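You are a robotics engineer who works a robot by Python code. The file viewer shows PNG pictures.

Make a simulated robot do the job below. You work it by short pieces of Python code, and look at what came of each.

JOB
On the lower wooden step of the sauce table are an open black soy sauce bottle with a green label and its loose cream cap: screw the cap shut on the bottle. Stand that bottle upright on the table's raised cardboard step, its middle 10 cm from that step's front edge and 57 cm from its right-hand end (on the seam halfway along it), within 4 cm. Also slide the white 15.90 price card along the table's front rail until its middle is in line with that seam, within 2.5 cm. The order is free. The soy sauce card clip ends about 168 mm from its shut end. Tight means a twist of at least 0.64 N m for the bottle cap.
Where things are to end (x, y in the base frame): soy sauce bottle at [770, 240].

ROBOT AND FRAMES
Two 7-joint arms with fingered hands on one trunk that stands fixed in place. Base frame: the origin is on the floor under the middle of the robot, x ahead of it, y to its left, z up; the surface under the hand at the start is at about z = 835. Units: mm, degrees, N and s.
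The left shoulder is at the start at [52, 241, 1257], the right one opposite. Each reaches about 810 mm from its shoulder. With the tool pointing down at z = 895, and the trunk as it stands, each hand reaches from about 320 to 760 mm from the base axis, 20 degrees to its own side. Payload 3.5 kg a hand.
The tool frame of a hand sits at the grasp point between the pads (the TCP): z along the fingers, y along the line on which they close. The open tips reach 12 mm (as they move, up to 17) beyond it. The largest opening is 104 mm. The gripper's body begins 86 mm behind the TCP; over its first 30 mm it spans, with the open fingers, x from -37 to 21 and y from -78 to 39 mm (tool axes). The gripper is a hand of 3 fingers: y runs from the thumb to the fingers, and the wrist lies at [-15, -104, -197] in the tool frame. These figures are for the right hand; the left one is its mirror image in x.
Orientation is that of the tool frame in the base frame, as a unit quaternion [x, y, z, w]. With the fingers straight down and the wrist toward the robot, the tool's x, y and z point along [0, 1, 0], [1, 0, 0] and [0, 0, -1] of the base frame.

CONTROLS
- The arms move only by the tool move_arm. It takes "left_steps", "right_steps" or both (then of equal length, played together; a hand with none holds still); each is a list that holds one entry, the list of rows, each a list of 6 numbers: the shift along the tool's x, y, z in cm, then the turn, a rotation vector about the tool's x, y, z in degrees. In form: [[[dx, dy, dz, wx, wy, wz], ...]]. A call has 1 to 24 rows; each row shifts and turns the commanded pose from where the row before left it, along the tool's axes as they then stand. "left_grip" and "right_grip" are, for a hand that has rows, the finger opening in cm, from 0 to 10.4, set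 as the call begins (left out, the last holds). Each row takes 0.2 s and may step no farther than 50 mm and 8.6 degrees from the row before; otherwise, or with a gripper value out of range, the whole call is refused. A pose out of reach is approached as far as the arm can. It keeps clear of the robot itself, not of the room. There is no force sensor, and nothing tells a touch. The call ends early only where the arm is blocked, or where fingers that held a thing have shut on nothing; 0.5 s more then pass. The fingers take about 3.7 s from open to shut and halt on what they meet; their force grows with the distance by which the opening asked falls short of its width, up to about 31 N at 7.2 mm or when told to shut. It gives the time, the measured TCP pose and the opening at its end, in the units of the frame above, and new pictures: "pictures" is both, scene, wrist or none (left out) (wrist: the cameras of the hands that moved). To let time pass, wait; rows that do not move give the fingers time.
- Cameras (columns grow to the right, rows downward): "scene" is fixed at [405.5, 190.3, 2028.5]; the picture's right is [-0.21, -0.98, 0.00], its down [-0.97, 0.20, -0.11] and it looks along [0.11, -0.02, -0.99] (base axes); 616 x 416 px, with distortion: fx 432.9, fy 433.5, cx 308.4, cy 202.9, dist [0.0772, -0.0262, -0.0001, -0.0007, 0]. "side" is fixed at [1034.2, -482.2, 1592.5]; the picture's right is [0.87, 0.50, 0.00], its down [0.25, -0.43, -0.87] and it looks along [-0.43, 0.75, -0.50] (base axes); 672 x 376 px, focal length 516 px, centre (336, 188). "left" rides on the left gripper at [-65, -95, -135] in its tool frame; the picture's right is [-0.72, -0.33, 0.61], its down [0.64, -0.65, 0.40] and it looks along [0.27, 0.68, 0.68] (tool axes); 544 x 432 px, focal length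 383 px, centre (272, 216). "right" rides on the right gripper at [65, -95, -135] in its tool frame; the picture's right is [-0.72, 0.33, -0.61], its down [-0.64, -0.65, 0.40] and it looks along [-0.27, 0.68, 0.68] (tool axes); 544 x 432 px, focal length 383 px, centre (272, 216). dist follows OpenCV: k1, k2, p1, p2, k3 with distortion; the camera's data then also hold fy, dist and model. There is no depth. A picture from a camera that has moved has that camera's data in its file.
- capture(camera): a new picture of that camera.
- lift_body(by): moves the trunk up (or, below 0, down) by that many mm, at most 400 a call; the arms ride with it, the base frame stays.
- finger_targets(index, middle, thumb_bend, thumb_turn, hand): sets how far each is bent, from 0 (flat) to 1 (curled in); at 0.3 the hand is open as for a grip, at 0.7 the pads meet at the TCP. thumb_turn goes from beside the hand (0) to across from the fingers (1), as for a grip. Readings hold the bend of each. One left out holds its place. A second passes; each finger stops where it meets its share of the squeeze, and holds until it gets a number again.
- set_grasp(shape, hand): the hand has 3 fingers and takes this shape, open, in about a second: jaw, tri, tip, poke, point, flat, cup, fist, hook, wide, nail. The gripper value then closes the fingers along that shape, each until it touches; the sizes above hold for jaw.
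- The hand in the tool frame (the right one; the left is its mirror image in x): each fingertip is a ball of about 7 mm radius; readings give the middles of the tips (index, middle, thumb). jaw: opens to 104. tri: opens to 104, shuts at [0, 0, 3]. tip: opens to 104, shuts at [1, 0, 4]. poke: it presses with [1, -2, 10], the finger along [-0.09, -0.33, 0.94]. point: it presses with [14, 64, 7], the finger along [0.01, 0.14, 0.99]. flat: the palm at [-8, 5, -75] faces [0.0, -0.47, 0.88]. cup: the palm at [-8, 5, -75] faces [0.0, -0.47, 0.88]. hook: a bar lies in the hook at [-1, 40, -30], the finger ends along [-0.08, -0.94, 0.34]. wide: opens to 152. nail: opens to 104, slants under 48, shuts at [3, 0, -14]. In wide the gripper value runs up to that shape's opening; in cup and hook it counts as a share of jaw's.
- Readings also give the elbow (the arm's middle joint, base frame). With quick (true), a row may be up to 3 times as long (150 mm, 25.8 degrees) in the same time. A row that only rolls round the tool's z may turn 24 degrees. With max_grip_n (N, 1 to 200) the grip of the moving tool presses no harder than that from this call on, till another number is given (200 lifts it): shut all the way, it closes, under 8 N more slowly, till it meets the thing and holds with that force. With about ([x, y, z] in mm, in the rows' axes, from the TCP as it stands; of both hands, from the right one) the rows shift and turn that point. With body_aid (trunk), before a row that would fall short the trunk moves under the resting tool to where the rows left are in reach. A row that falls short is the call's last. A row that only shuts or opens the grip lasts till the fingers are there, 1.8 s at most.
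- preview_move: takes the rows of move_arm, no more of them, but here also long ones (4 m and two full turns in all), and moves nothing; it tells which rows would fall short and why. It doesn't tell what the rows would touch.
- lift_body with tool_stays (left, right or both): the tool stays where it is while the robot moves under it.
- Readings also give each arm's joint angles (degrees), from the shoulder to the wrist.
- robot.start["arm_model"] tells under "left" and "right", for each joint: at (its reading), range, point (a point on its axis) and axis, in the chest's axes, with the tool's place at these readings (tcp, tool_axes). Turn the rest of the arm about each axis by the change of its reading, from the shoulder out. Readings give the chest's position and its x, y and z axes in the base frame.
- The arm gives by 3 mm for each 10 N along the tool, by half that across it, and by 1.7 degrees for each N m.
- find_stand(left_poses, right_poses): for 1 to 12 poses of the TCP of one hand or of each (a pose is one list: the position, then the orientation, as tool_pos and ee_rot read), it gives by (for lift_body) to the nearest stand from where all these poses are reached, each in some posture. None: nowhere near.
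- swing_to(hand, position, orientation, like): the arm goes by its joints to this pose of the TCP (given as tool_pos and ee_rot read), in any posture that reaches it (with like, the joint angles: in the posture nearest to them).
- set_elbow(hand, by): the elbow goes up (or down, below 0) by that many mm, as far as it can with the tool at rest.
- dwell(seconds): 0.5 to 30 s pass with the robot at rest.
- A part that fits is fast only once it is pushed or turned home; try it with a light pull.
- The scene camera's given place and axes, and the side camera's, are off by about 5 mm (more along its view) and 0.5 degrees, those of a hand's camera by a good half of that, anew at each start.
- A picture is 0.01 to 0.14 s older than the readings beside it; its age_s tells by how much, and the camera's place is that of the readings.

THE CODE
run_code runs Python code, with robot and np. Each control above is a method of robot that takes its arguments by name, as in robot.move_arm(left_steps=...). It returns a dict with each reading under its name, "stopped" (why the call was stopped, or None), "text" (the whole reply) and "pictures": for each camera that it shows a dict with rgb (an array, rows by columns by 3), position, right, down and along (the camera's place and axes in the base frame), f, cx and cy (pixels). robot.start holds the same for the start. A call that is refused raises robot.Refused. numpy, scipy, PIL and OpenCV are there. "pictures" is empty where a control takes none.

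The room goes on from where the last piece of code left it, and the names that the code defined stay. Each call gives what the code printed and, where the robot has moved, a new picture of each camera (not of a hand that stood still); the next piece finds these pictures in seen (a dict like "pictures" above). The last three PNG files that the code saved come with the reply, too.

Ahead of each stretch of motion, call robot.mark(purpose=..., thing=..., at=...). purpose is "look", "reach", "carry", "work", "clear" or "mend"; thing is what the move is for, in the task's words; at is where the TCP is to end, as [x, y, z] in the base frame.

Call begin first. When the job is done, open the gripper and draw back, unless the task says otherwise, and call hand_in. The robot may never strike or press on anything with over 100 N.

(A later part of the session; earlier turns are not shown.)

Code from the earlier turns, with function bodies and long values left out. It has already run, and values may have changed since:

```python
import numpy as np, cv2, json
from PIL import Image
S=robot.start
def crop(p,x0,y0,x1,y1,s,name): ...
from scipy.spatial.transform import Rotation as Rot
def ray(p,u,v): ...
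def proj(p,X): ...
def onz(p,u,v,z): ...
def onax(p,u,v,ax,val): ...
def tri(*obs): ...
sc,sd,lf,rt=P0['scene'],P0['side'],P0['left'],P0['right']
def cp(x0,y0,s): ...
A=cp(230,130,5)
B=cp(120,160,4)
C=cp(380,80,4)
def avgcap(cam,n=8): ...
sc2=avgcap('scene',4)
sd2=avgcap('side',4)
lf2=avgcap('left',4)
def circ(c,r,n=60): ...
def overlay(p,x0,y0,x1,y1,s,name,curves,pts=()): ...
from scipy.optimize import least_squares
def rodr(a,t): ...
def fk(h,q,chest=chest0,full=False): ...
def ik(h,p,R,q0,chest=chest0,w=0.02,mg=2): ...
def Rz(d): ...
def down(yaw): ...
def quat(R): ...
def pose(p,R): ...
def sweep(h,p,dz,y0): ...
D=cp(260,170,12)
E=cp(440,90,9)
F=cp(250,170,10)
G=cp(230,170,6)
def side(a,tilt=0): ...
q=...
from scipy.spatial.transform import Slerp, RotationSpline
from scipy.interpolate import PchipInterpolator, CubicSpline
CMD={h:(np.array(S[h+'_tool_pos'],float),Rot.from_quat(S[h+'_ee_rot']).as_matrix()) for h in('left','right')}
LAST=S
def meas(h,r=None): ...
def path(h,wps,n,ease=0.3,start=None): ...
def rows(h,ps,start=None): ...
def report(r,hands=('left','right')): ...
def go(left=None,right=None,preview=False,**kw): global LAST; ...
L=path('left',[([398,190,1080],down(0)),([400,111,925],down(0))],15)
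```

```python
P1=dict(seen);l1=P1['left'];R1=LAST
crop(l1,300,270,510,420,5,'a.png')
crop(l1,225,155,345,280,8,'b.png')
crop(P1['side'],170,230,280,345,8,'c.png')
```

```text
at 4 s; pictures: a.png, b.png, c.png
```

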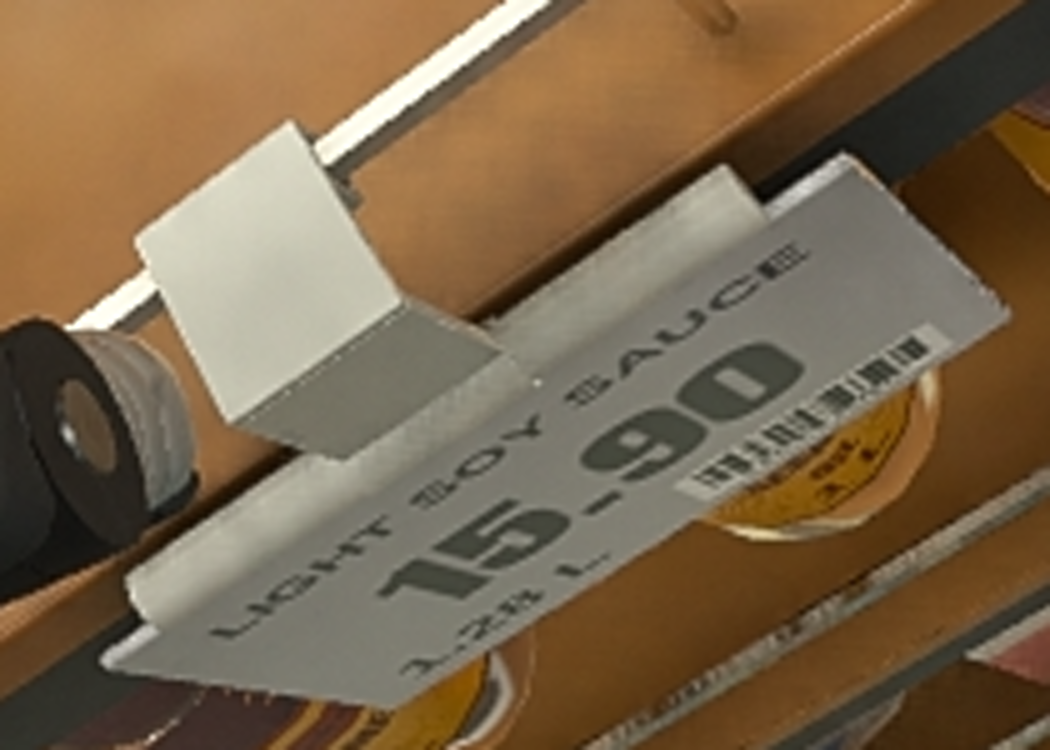

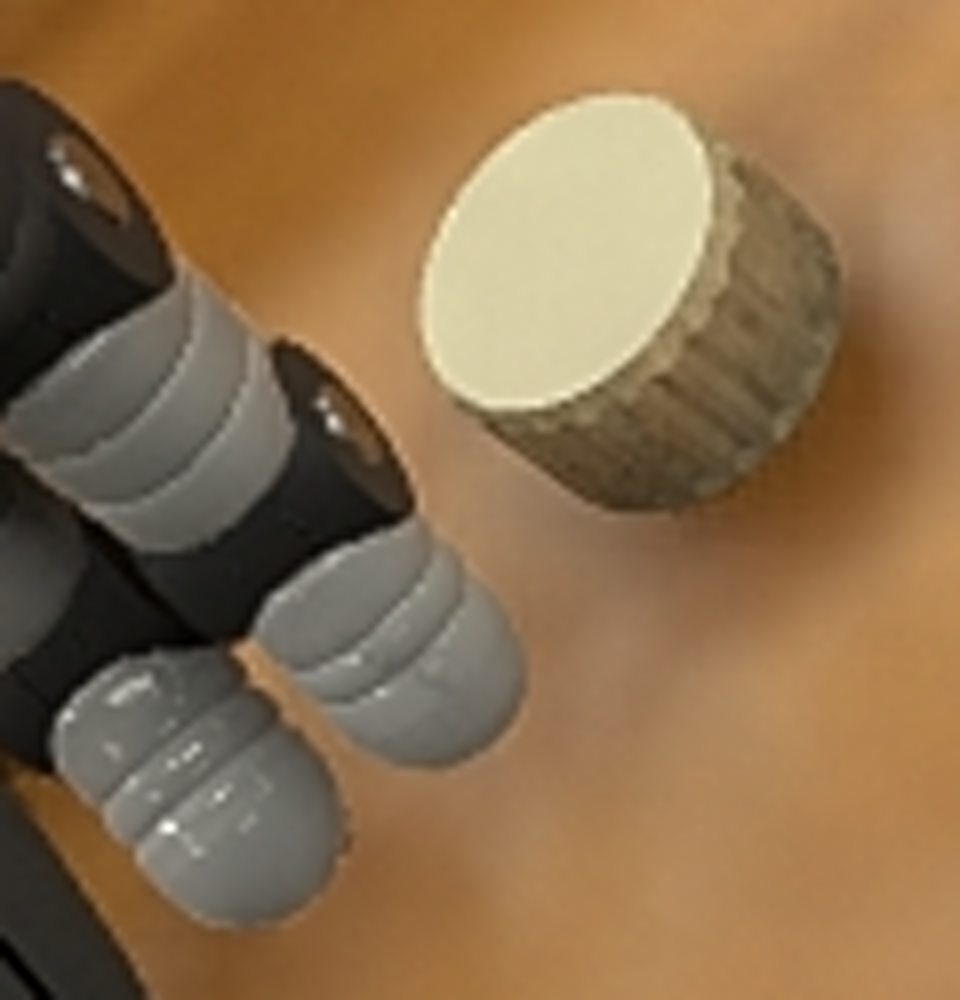

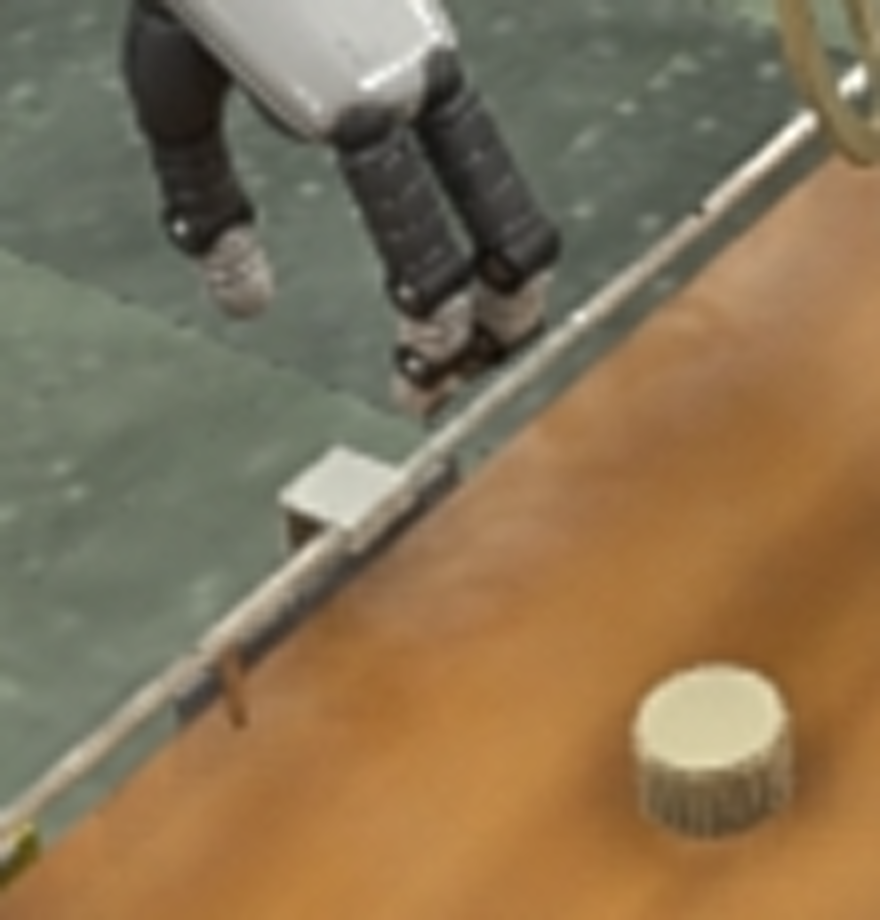

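```python
H=cp(300,270,5);I=cp(225,155,8);J=cp(170,230,8)
print('back right',tri((l1,*H(291,120)),(sc,*A(557,566))),tri((l1,*H(291,120)),(sd,*J(350,533))))
print('back left',tri((l1,*H(134,242)),(sc,*A(514,573))))
print('front right',tri((l1,*H(403,299)),(sc,*A(567,612))),tri((l1,*H(403,299)),(sd,*J(277,499))))
print('front left',tri((l1,*H(228,422)),(sc,*A(523,620))),tri((l1,*H(228,422)),(sd,*J(338,445))))
for uv in [(291,120),(134,242),(403,299),(228,422)]: print(onz(l1,*H(*uv),868))
for uv in [(502,350),(340,460),(845,155),(100,662),(1012,315),(400,710)]: print('front',onax(l1,*H(*uv),0,386))
print('hook bottom',onax(l1,*H(360,197),1,100))
print('cap',tri((l1,*I(567,252)),(sc,*A(508,362))),tri((l1,*I(567,252)),(sd,*J(711,716))))
p,R=meas('left')
for t,uv in zip(R1['left_fingertips'],[I(432,675),I(250,828)]):
    print(proj(l1,p+R@t),uv)
print(proj(sd,p+R@R1['left_fingertips'][2]),J(243,288))
print('seam',tri((l1,71,137),(lf,*C(207,246))),tri((l1,71,137),(sc,*A(181,102))))
print('cam in tool',R.T@(l1['position']-p))
```

```text
back right (array([412.9, 100. , 858.9]), [1.1, 1.1]) (array([408.8,  99.3, 865.6]), [0.2, 0.2])
back left (array([413.4, 123.9, 858.6]), [2.0, 2.0])
front right (array([388. ,  99.8, 859.6]), [0.9, 0.9]) (array([384.6,  98.7, 866.9]), [0.2, 0.2])
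front left (array([388.4, 123.9, 859.7]), [1.2, 1.2]) (array([384.5, 122.2, 867.5]), [0.4, 0.4])
[407.419  98.502 868.   ]
[407.093 121.741 868.   ]
[384.008  98.227 868.   ]
[384.106 121.521 868.   ]
front [386.    100.044 835.097]
front [386.    123.614 835.493]
front [386.     57.054 824.739]
front [386.    168.896 824.955]
front [386.     57.301 732.188]
front [386.    171.04  729.834]
hook bottom [402.07  100.    853.989]
cap (array([527.8, 101.3, 846.1]), [0.9, 0.9]) (array([521.3, 101.5, 852.9]), [1.2, 1.2])
[[275.261 239.718]] (278.5625, 238.9375)
[[250.094 260.563]] (255.8125, 258.0625)
[[198.79  264.672]] (199.9375, 265.5625)
seam (array([674. , 239.1, 956.2]), [0.7, 0.7]) (array([680.2, 242.2, 954.8]), [0.4, 0.4])
cam in tool [ -65.5    -93.28  -134.237]
at 4 s; pictures: none, as the robot has not moved
```

```python
def tipsW(h,r):
    p,R=meas(h,r);return np.array([p+R@t for t in r[h+'_fingertips']])
def ball(p,c,r=7):
    d=c-p['position'];d/=np.linalg.norm(d);a=np.cross(d,[0,0,1.]);a/=np.linalg.norm(a);b=np.cross(d,a)
    t=np.linspace(0,2*np.pi,40);return c+r*(np.outer(np.cos(t),a)+np.outer(np.sin(t),b))
def tile(p,c,hw=14,s=12,r=7):
    u,v=proj(p,c)[0].round().astype(int)
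    overlay(p,u-hw,v-hw,u+hw,v+hw,s,'/tmp/t.jpg',[ball(p,c,r)]);return np.array(Image.open('/tmp/t.jpg'))
row1=[tile(sd2,c) for c in tipsW('right',S)]
row2=[tile(sd2,c) for c in tipsW('left',S)]
row3=[tile(P1['side'],c) for c in tipsW('left',R1)]
Image.fromarray(np.vstack([np.hstack(x) for x in(row1,row2,row3)])).save('a.png')
row1=[tile(sc2,c) for c in tipsW('right',S)]
row2=[tile(sc2,c) for c in tipsW('left',S)]
row3=[tile(P1['scene'],c) for c in tipsW('left',R1)]
Image.fromarray(np.vstack([np.hstack(x) for x in(row1,row2,row3)])).save('b.png')
overlay(l1,215,200,365,390,6,'c.png',[ball(l1,c) for c in tipsW('left',R1)])
```

```text
at 4 s; pictures: a.png, b.png, c.png
```

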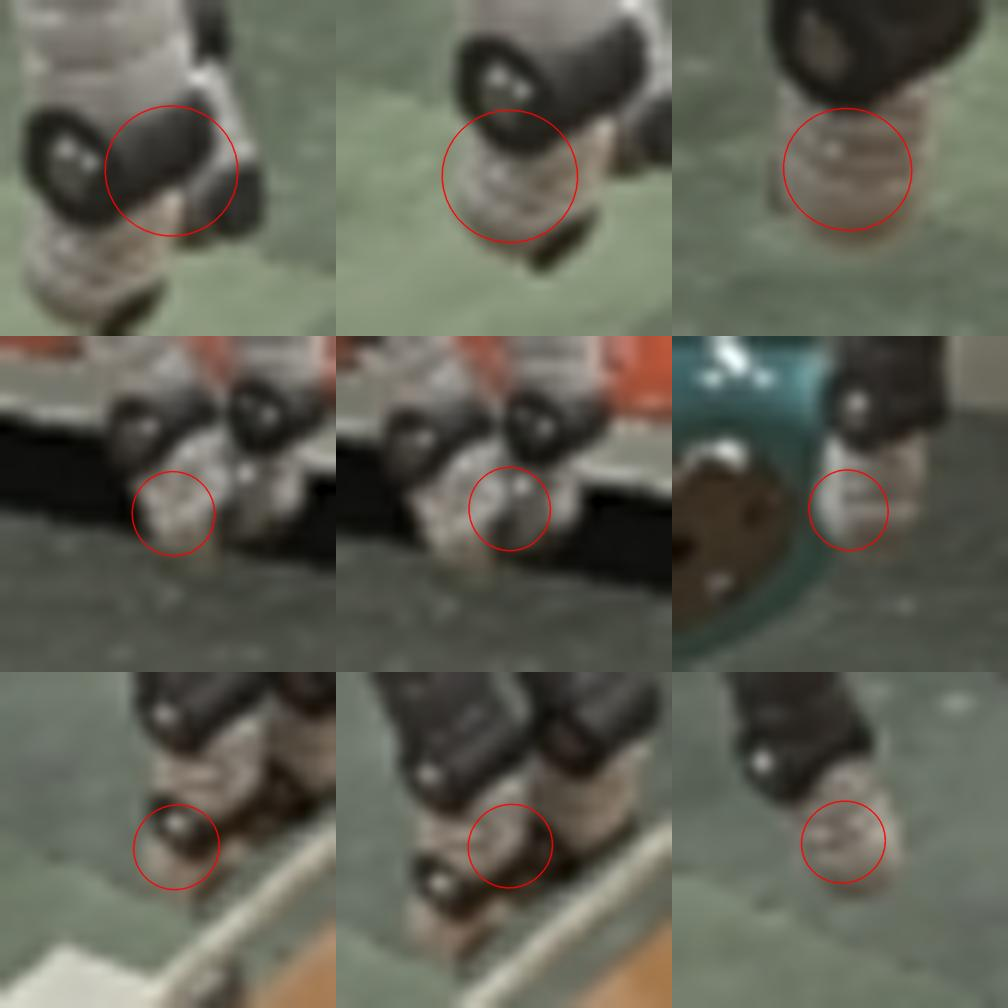

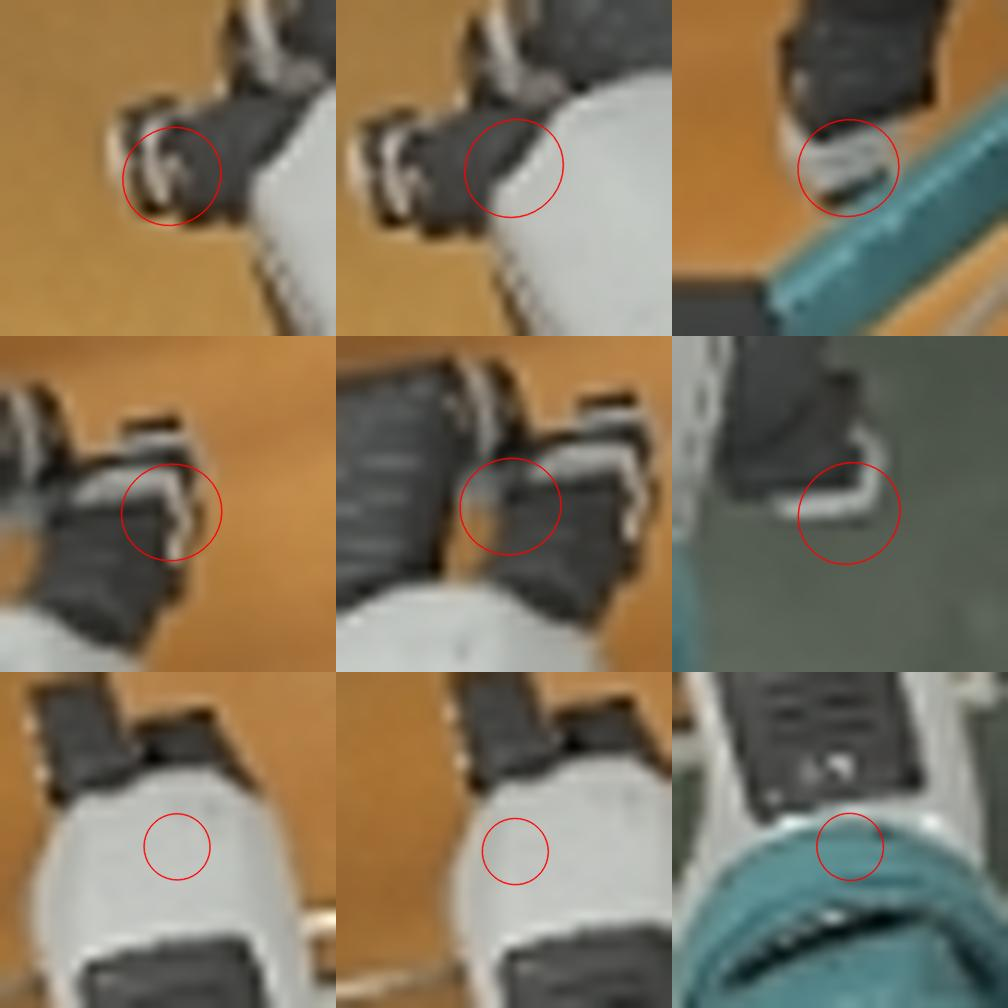

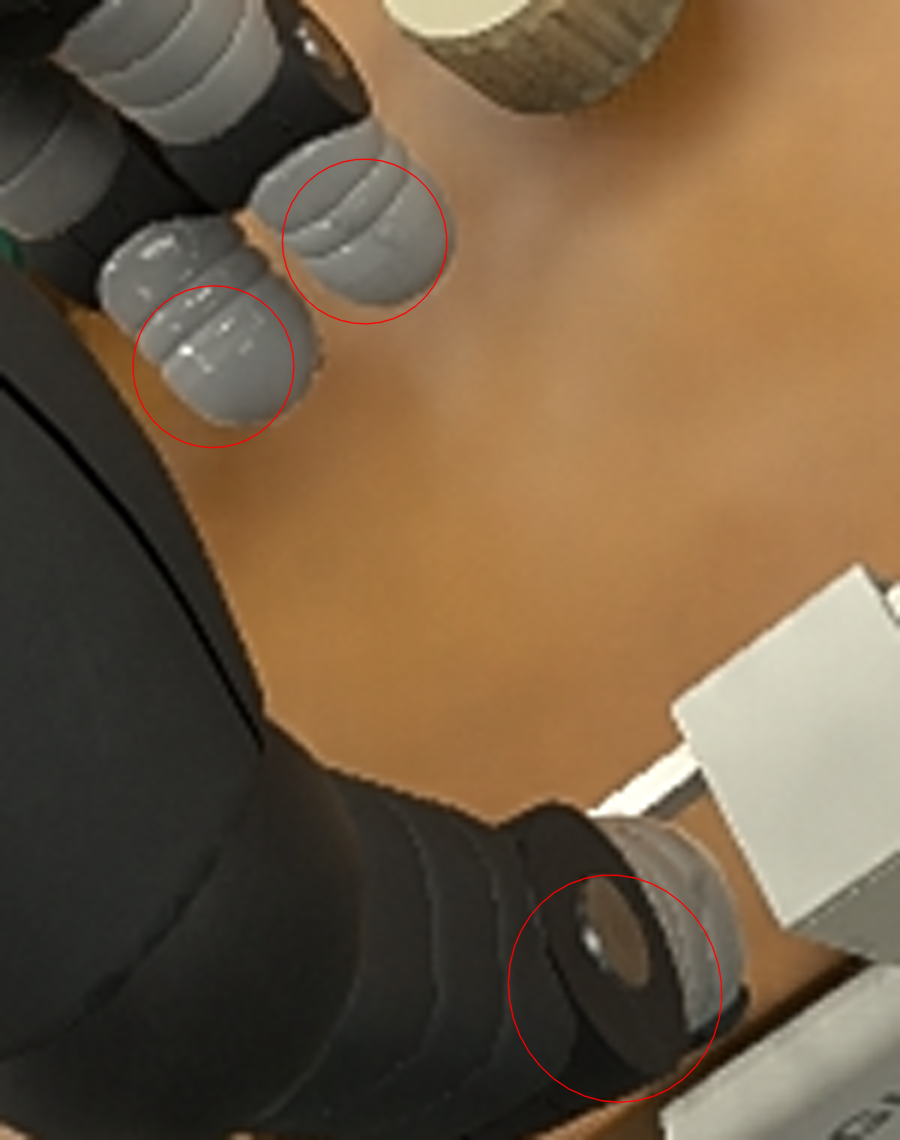

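```python
CAMS=['scene','side','left','right'];OFF={c:np.zeros(6) for c in CAMS}
def adj(p,o):
    M=np.stack([p['right'],p['down'],p['along']],1);M2=M@Rot.from_rotvec(np.radians(o[3:])).as_matrix()
    q=dict(p);q['position']=p['position']+M@o[:3];q['right'],q['down'],q['along']=M2.T;return q
OBS=[];KN=[]
def ob(name,cam,p,uv,s=0.6): OBS.append((name,cam,p,np.array(uv,float),s))
def kn(X,cam,p,d,s): KN.append((X,cam,p,proj(p,X)[0]+d,s))
tr,tl,tl1=tipsW('right',S),tipsW('left',S),tipsW('left',R1)
for X,d in[(tr[1],(1.5,1.5)),(tr[2],(.8,1.5)),(tl[0],(.8,.6)),(tl[2],(1.8,0)),(tl1[2],(1.3,1)),(tl1[0],(1,1.2))]: kn(X,'side',sd,d,.8)
for X,d in[(tr[2],(0,-1.5)),(tl[2],(-1.5,-3.5)),(tl[0],(-1.5,-3.5)),(tr[0],(-1,-2))]: kn(X,'scene',sc,d,1.2)
for X,d,s in[(tl1[0],(3,-2),2),(tl1[1],(5,-3),2),(tl1[2],(5,-5),4)]: kn(X,'left',l1,d,s)
for n,a,b,c in[('cBR',H(291,120),A(557,566),J(350,533)),('cBL',H(134,242),A(514,573),None),('cFR',H(403,299),A(567,612),J(277,499)),('cFL',H(228,422),A(523,620),J(338,445)),('cap',I(567,252),A(508,362),J(711,716)),('seam',(71,137),A(181,102),B(966,409))]:
    ob(n,'left',l1,a,1.2);ob(n,'scene',sc,b)
    if c: ob(n,'side',sd,c)
ob('seam','left',lf,C(207,246),1);ob('collar','left',lf,E(355,380),1);ob('collar','side',sd,D(490,268));ob('collar','scene',sc,F(270,218))
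def BA(verbose=True):
    names=sorted({o[0] for o in OBS});x0=np.r_[np.zeros(24),np.concatenate([tri(*[(o[2],*o[3]) for o in OBS if o[0]==n])[0] for n in names])]
    sig=np.r_[[4,4,7,.4,.4,.4]*2,[2,2,3,.25,.25,.25]*2]
    def f(x):
        of={c:x[6*i:6*i+6] for i,c in enumerate(CAMS)};pt={n:x[24+3*i:27+3*i] for i,n in enumerate(names)}
        r=[x[:24]/sig]
        for n,c,p,uv,s in OBS: r.append((proj(adj(p,of[c]),pt[n])[0]-uv)/s)
        for X,c,p,uv,s in KN: r.append((proj(adj(p,of[c]),X)[0]-uv)/s)
        return np.concatenate(r)
    r=least_squares(f,x0,loss='soft_l1',f_scale=2);cov=np.sqrt(np.diag(np.linalg.inv(r.jac.T@r.jac)))
    for i,c in enumerate(CAMS): OFF[c]=r.x[6*i:6*i+6];print(c,OFF[c].round(2))
    PT={n:r.x[24+3*i:27+3*i] for i,n in enumerate(names)}
    for i,n in enumerate(names): print(n,PT[n].round(1),cov[24+3*i:27+3*i].round(1))
    print('rms',np.sqrt(np.mean(r.fun**2)),np.abs(r.fun).max());return PT
PT=BA()
la=adj(l1,OFF['left'])
print('hook',onax(la,*H(360,197),1,PT['cBR'][1]),onax(la,*H(322,140),1,PT['cBR'][1]))
c=PT['cap'];overlay(la,265,155,345,230,10,'a.png',[circ(c,17.5),circ(c-[0,0,22],18.5)])
```

```text
scene [ 1.3   0.59 -0.52 -0.32  0.01 -0.21]
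side [-1.83 -1.77  3.83 -0.02 -0.06  0.1 ]
left [-1.05  0.39 -4.93 -0.03 -0.27 -0.24]
right [-0.  0.  0. -0. -0. -0.]
cBL [406.6 123.5 868. ] [1.6 1.3 3.1]
cBR [406.5  99.5 868.6] [1.  0.9 1.6]
cFL [382.1 122.5 869.9] [1.  1.  1.7]
cFR [382.1  99.  869.7] [1.  0.9 1.7]
cap [519.2 101.5 856.3] [1.2 1.  1.5]
collar [ 543.6  231.6 1089.4] [1.  1.1 1.3]
seam [672.  241.9 961.8] [1.2 1.3 1.6]
rms 0.4303359551725806 1.6423906645938826
hook [397.973  99.505 861.116] [405.585  99.505 862.38 ]
at 4 s; pictures: a.png
```

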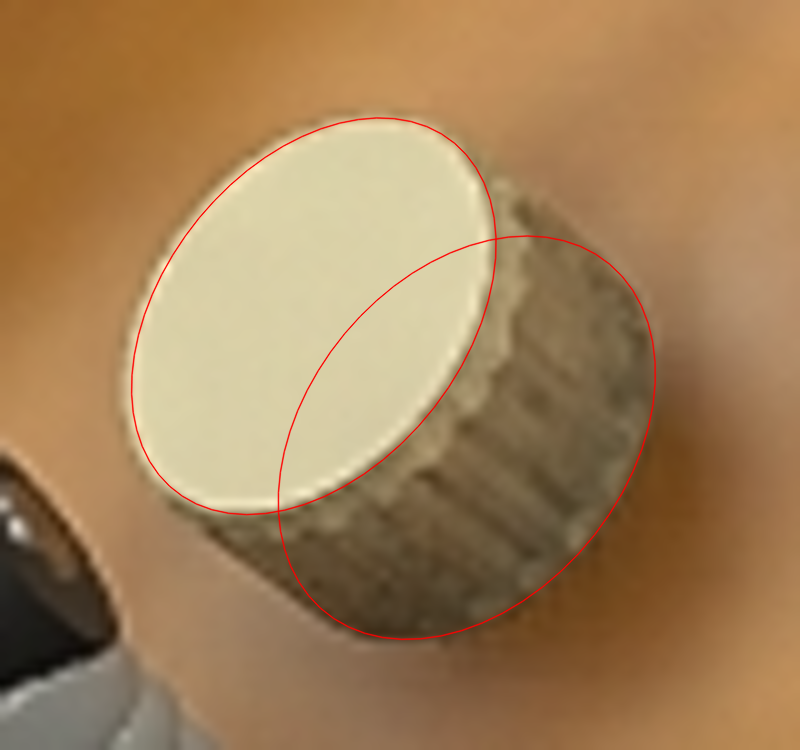

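```python
robot.mark(purpose="reach",thing="white 15.90 price card",at=[395,108,867])
r=go(left=path('left',[([395.5,107,867.5],down(0))],5),left_grip=4.0)
r=go(left=[CMD['left']],left_grip=1.5,max_grip_n=12)
```

```text
t 4.8 stopped None
left [395.7 108.4 866.9] dp [ 0.2  1.4 -0.6] drot [0.08 0.08 0.  ] w 39.6 q [47.1, 36.3, -79.6, 123.0, 11.1, -87.9, 81.1] elbow [228.7, 395.8, 1070.4] tips [[-6.3, 27.1, 3.8], [11.2, 27.2, 4.1], [0.1, -27.7, 2.8]]
t 6.1 stopped None
left [395.4 109.4 867.5] dp [-0.1  2.4  0. ] drot [0.   0.16 0.  ] w 22.8 q [47.0, 36.4, -79.7, 123.1, 11.0, -88.0, 81.1] elbow [228.3, 398.4, 1065.8] tips [[-6.1, 17.1, 3.0], [11.0, 16.7, 3.4], [0.4, -17.8, 3.1]]
at 6 s; pictures: scene, left, side
```

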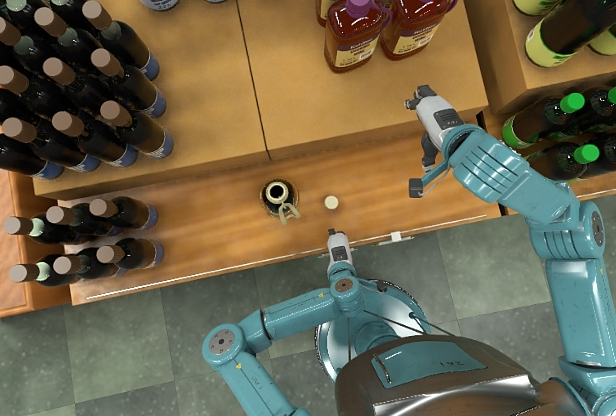

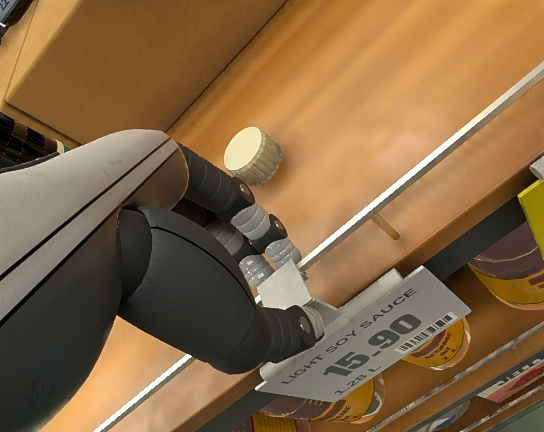

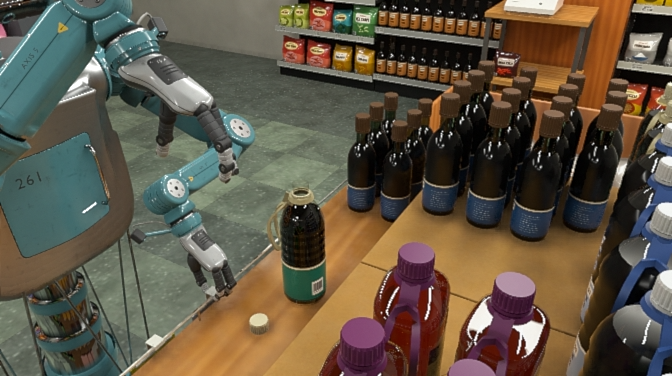

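```python
P2=dict(seen);R2=LAST
robot.mark(purpose="work",thing="white 15.90 price card",at=[395,239,867])
r=go(left=path('left',[([395.5,237,867.5],down(0))],11))
```

```text
t 8.7 stopped None
left [393.8 238.1 868.6] dp [-1.7  1.1  1.1] drot [-0.16  0.   -0.16] w 22.7 q [44.3, 61.7, -76.3, 128.0, 15.5, -67.8, 77.4] elbow [162.3, 492.7, 1134.5] tips [[-6.1, 17.1, 3.0], [11.0, 16.7, 3.4], [0.4, -17.8, 3.1]]
at 9 s; pictures: scene, left, side
```

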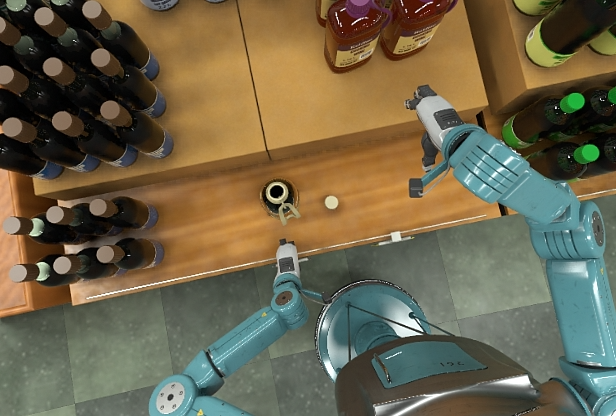

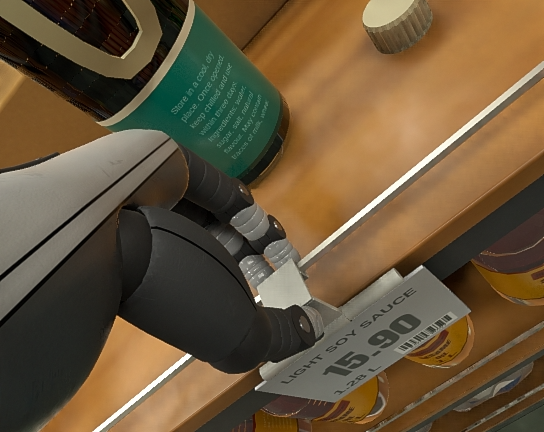

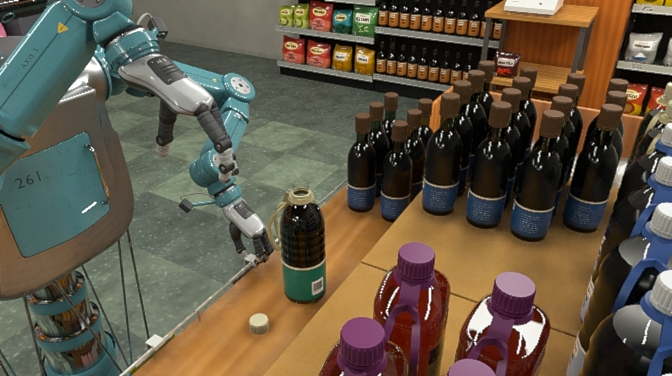

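```python
P3=dict(seen);R3=LAST;l2=P2['left'];l3=P3['left']
def captop(p,seed,tol=14):
    im=cv2.GaussianBlur(p['rgb'],(0,0),0.6).astype(float);u,v=seed
    s=4;x0,y0=max(u-60,0),max(v-60,0);c=cv2.resize(im[y0:v+60,x0:u+60],None,fx=s,fy=s,interpolation=cv2.INTER_CUBIC)
    ref=np.median(im[v-3:v+4,u-3:u+4].reshape(-1,3),0);m=(np.abs(c-ref).max(2)<tol).astype(np.uint8)
    n,lab=cv2.connectedComponents(m);m=(lab==lab[(v-y0)*s,(u-x0)*s]).astype(np.uint8)
    ct=max(cv2.findContours(m,cv2.RETR_EXTERNAL,cv2.CHAIN_APPROX_NONE)[0],key=len)[:,0];ct=ct[(ct[:,1]>2)&(ct[:,0]>2)]
    e=cv2.fitEllipse(ct);return (x0+(e[0][0]+.5)/s-.5,y0+(e[0][1]+.5)/s-.5),(e[1][0]/s,e[1][1]/s)
e2=captop(l2,(243,149),28);e3=captop(l3,(386,9),28);print(e2,e3,captop(l1,(296,186),28),I(567,252))
ob('cap','left',l2,e2[0],1);ob('cap','left',l3,e3[0],1.5)
PT=BA()
la=adj(l3,OFF['left']);sa=adj(sd2,OFF['side']);ca=adj(sc2,OFF['scene'])
print('handle bottom',tri((la,128,76),(sa,*G(292,482))))
print('handle right strap',tri((la,150,35),(sa,*G(252,448))))
c=PT['collar'];bx,by=c[:2]
overlay(la,0,0,320,220,3,'a.png',[circ([bx,by,z],44.5) for z in (845,935)])
overlay(sa,230,170,350,345,6,'b.png',[circ([bx,by,z],44.5) for z in (845,935,1015)]+[circ([bx,by,1104],16),circ([bx,by,1089],18)],[[bx-50*np.cos(.3),by-50*np.sin(.3),z] for z in(940,950,960)])
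overlay(adj(lf2,OFF['left']),440,90,544,190,9,'c.png',[circ([bx,by,1104],16),circ([bx,by,1089],18)])
```

```text
((242.27097702026367, 147.96873474121094), (27.19609832763672, 49.31679916381836)) ((389.6873550415039, 3.098989486694336), (31.414716720581055, 64.86804962158203)) ((295.3034782409668, 185.97505950927734), (29.5532283782959, 44.0920524597168)) (295.4375, 186.0625)
scene [ 1.38  0.64 -0.59 -0.31  0.01 -0.2 ]
side [-1.75 -1.9   3.52 -0.03 -0.06  0.08]
left [-0.98  0.38 -5.5  -0.01 -0.31 -0.21]
right [ 0. -0. -0. -0.  0. -0.]
cBL [406.6 123.6 867.9] [1.7 1.3 3.1]
cBR [406.5  99.6 868.4] [1.  0.9 1.6]
cFL [382.  122.7 869.7] [1.  1.  1.7]
cFR [382.1  99.  869.4] [1.  0.9 1.7]
cap [519.4 101.4 855.8] [1.1 0.9 1.2]
collar [ 543.6  231.6 1089.4] [1.  1.1 1.3]
seam [672.1 241.9 962.1] [1.2 1.3 1.5]
rms 0.4576940739762674 1.8332151252572755
handle bottom (array([489.9, 224.7, 945.5]), [8.4, 8.4])
handle right strap (array([482.3, 207.3, 958. ]), [0.5, 0.5])
at 9 s; pictures: a.png, b.png, c.png
```

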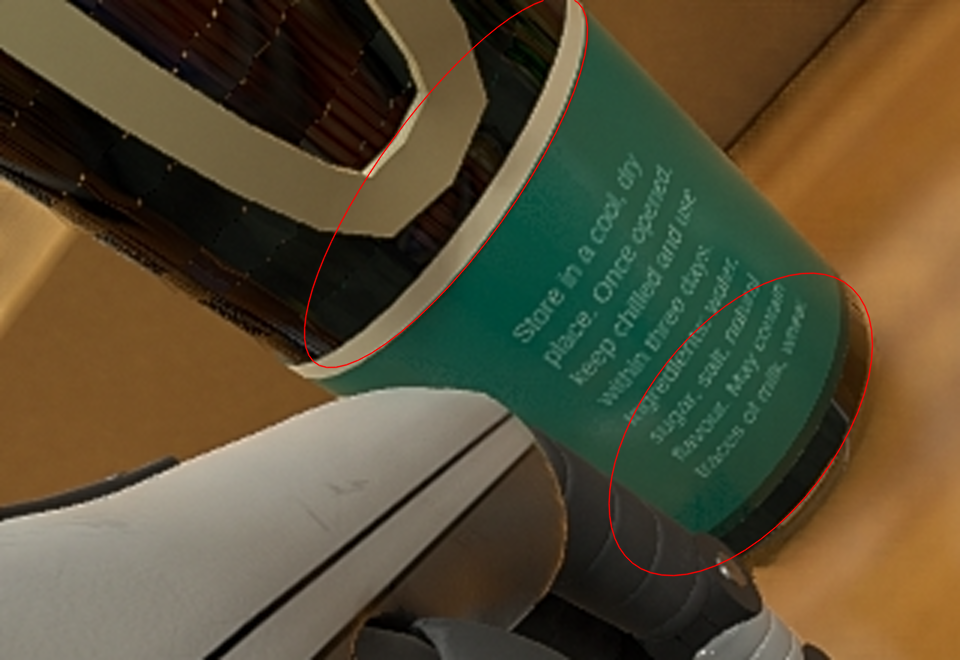

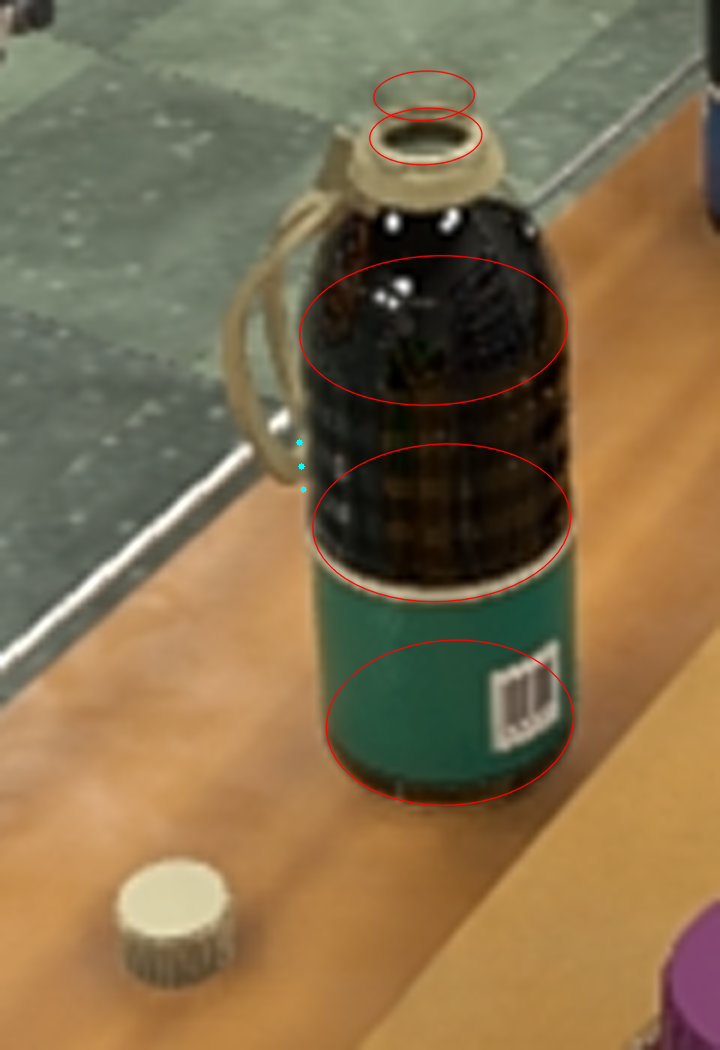

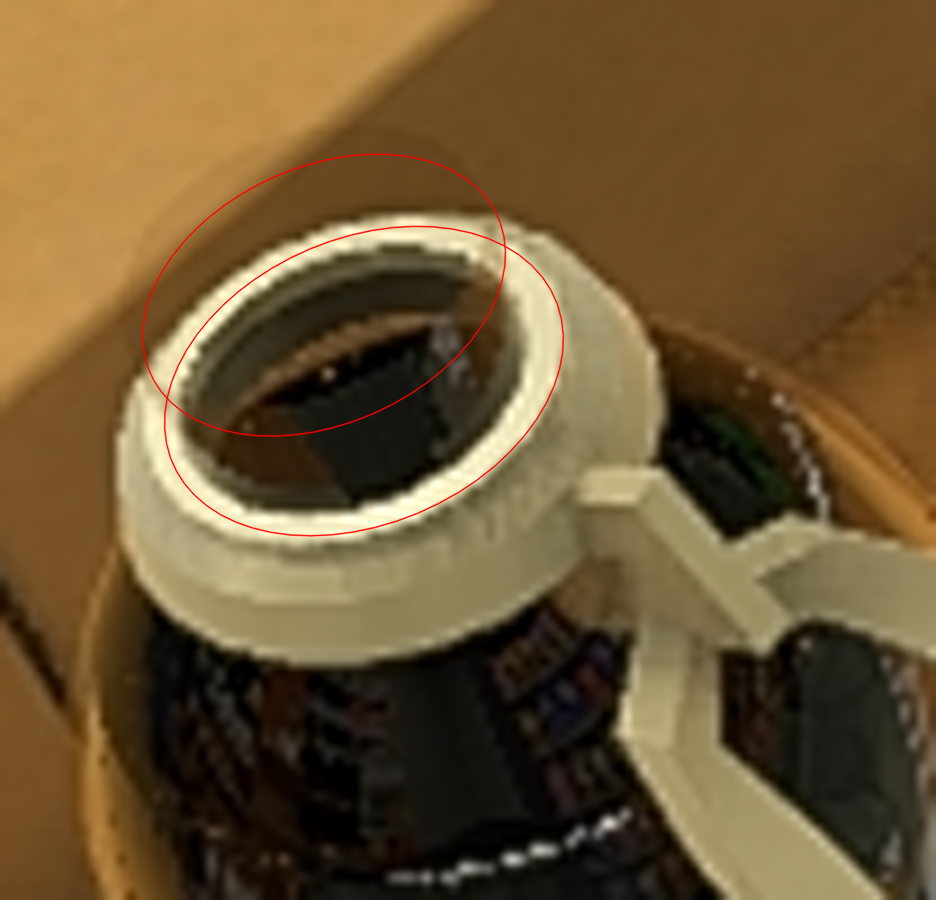

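```python
BOT=np.array([544.,232.])
def handpts(h,w=104):
    g=w/2+7;P=[]
    def seg(a,b,r0,r1):
        for t in np.linspace(0,1,6): P.append(np.r_[np.array(a)*(1-t)+np.array(b)*t,r0*(1-t)+r1*t])
    seg([6,g,3],[6,g+4,-30],7,10);seg([6,g+4,-30],[6,30,-75],10,11)
    seg([-11,g,3],[-15,g+4,-30],7,10);seg([-15,g+4,-30],[-18,30,-75],10,11)
    seg([0,-g,3],[0,-g,-15],8,10);seg([0,-g,-15],[5,-38,-90],10,19)
    seg([-8,15,-88],[-12,-55,-135],26,35);seg([-15,-70,-152],[-15,-104,-197],45,50);seg([20,-90,-150],[65,-95,-135],10,22)
    P=np.array(P)
    if h=='left':P[:,0]*=-1
    return P
def handle(b,az=197):
    a=np.radians(az);e=np.array([np.cos(a),np.sin(a),0]);n=np.array([-e[1],e[0],0]);P=[]
    zz=[950,960,985,1015,1045,1068,1084];rr=[58,60,63,62,52,38,29];ww=[5,13,20,21,16,5,0]
    for z in np.arange(950,1085,4):
        for s in(-1,1):P.append(np.r_[b,z]+e*np.interp(z,zz,rr)+s*n*np.interp(z,zz,ww))
    return np.array(P)
def clear(h,ps,b,w=104,az=197):
    Hd=handle(b,az)
    for i,(p,R) in enumerate(ps):
        Q=handpts(h,w if np.isscalar(w) else w[i]);X=p+Q[:,:3]@R.T;r=Q[:,3]
        db=np.hypot(np.maximum(np.linalg.norm(X[:,:2]-b,axis=1)-np.interp(X[:,2],[1020,1075,1108],[45,27,17]),0),np.maximum(X[:,2]-1108,0))-r
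        dh=(np.linalg.norm(X[:,None]-Hd[None],axis=2).min(1)-r-4)
        dr=np.hypot(np.maximum(np.abs(X[:,0]-395)-12,0),X[:,2]-869)-r
        print(i,p.round(0),'bottle %.0f handle %.0f rail %.0f'%(db.min(),dh.min(),dr.min()))
RG=side(70,15);zh=side(70)[:,2]
PG=np.r_[BOT,922]+5*zh
def mid(Ra,Rb,t): return Slerp([0,1],Rot.from_matrix([Ra,Rb]))(t).as_matrix()
L=[CMD['left']]*2+path('left',[([396,245,900],mid(down(0),RG,.08)),([440,315,930],mid(down(0),RG,.65)),(PG-85*zh+[0,0,3],RG),(PG-50*zh,RG)],17,ease=.2)
clear('left',L,BOT,[min(104,23+5.6*(i+1)) for i in range(len(L))])
clear('left',[(PG-d*zh,RG) for d in(30,15,0)],BOT)
pv=go(left=L+[(PG,RG)],preview=True)
```

```text
0 [396. 237. 868.] bottle 63 handle 44 rail 0
1 [396. 237. 868.] bottle 63 handle 44 rail 3
2 [396. 239. 877.] bottle 63 handle 43 rail 7
3 [396. 243. 895.] bottle 60 handle 41 rail 20
4 [397. 250. 905.] bottle 58 handle 44 rail 29
5 [399. 261. 912.] bottle 57 handle 48 rail 35
6 [404. 273. 918.] bottle 57 handle 53 rail 40
7 [409. 285. 923.] bottle 55 handle 62 rail 43
8 [416. 297. 926.] bottle 54 handle 69 rail 45
9 [423. 306. 928.] bottle 54 handle 76 rail 46
10 [432. 313. 930.] bottle 53 handle 82 rail 48
11 [441. 315. 930.] bottle 51 handle 87 rail 48
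12 [454. 315. 930.] bottle 46 handle 92 rail 48
13 [472. 314. 929.] bottle 42 handle 89 rail 49
14 [491. 312. 927.] bottle 41 handle 75 rail 55
15 [509. 309. 926.] bottle 43 handle 64 rail 44
16 [520. 303. 924.] bottle 39 handle 55 rail 35
17 [526. 284. 923.] bottle 25 handle 40 rail 34
18 [529. 274. 922.] bottle 19 handle 33 rail 33
0 [535. 255. 922.] bottle 10 handle 20 rail 34
1 [541. 241. 922.] bottle 6 handle 14 rail 34
2 [546. 227. 922.] bottle 3 handle 9 rail 35
left max step 5.0 5.87
every row is in reach
left fingertips at the last pose, as now bent (base frame): [[563.0, 230.0, 927.0], [562.0, 234.0, 911.0], [530.0, 220.0, 921.0]]
at 9 s; pictures: scene, side
```

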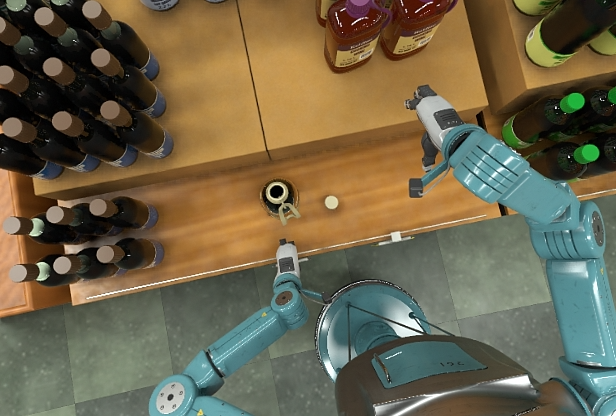

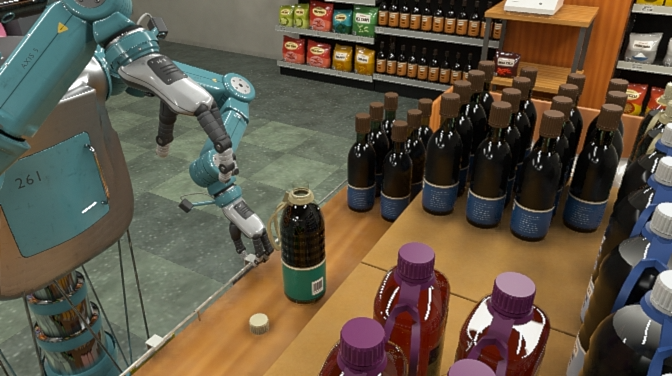

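```python
robot.mark(purpose="reach",thing="soy sauce bottle",at=PG.round(0).tolist())
r=go(left=[CMD['left']]+L,left_grip=10.4,max_grip_n=200)
```

```text
t 15.2 stopped None
left [528.1 274.1 923.8] dp [-0.5 -0.2  1.8] drot [-0.19  0.11  0.12] w 101.4 q [17.7, 54.7, -38.1, 84.8, -2.1, 16.8, 133.9] elbow [116.9, 476.7, 1076.1] tips [[-6.1, 59.1, 2.2], [10.9, 58.9, 3.8], [0.4, -58.6, 1.7]]
at 15 s; pictures: scene, left, side
```

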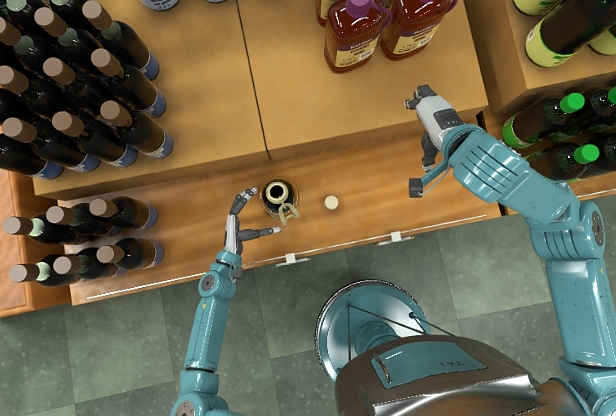

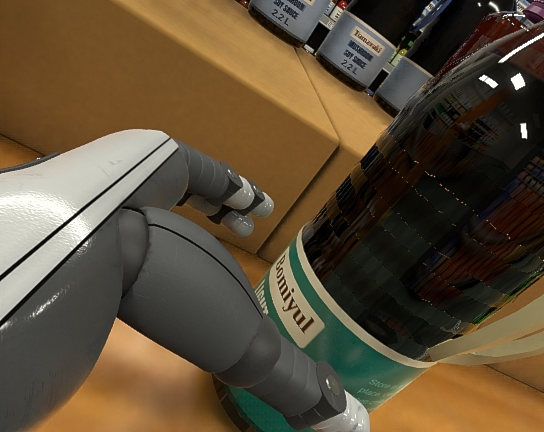

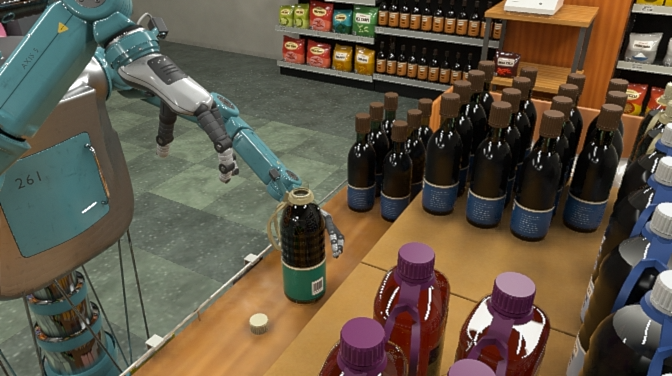

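```python
P4=dict(seen);R4=LAST;l4=P4['left']
print(R4['chest position'],R4['chest axes'])
ob('seam','left',l4,(339.5,142.5),1.2)
PT=BA()
la=adj(l4,OFF['left']);ca=adj(P4['scene'],OFF['scene'])
overlay(la,200,0,544,432,3,'a.png',[circ([*BOT,z],45) for z in (845,935,1000)]+[ball(la,c) for c in tipsW('left',R4)],[PT['seam']])
overlay(ca,210,165,330,280,8,'b.png',[circ([*BOT,922],45)]+[ball(ca,c) for c in tipsW('left',R4)]+[np.array([[672,241,961],[672,241,835],[394,241,835]])],[[394,241,869]])
print('handle bottom',tri((la,430,357),(adj(l3,OFF['left']),145,70)))
```

```text
[33.0, -0.2, 1259.4] [[0.9961, 0.0, -0.0888], [0.0, 1.0, 0.0], [0.0888, 0.0, 0.9961]]
scene [ 1.21  0.56 -0.35 -0.32  0.02 -0.23]
side [-1.78 -1.87  2.76 -0.06 -0.05  0.14]
left [-0.95  0.13 -4.69 -0.11 -0.19 -0.2 ]
right [ 0. -0.  0. -0.  0. -0.]
cBL [406.5 123.3 867.6] [1.6 1.3 3. ]
cBR [406.4  99.3 868.1] [1.  0.9 1.5]
cFL [382.  122.4 869.4] [1.  0.9 1.6]
cFR [382.   98.8 869.2] [1.  0.9 1.6]
cap [519.3 101.2 855. ] [1.1 0.8 1.1]
collar [ 543.4  231.5 1088.7] [1.  1.  1.3]
seam [672.1 242.1 959.8] [1.2 0.9 1. ]
rms 0.4992430133583764 1.564202761862797
handle bottom (array([494.4, 224.1, 944.6]), [0.6, 0.6])
at 15 s; pictures: a.png, b.png
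```

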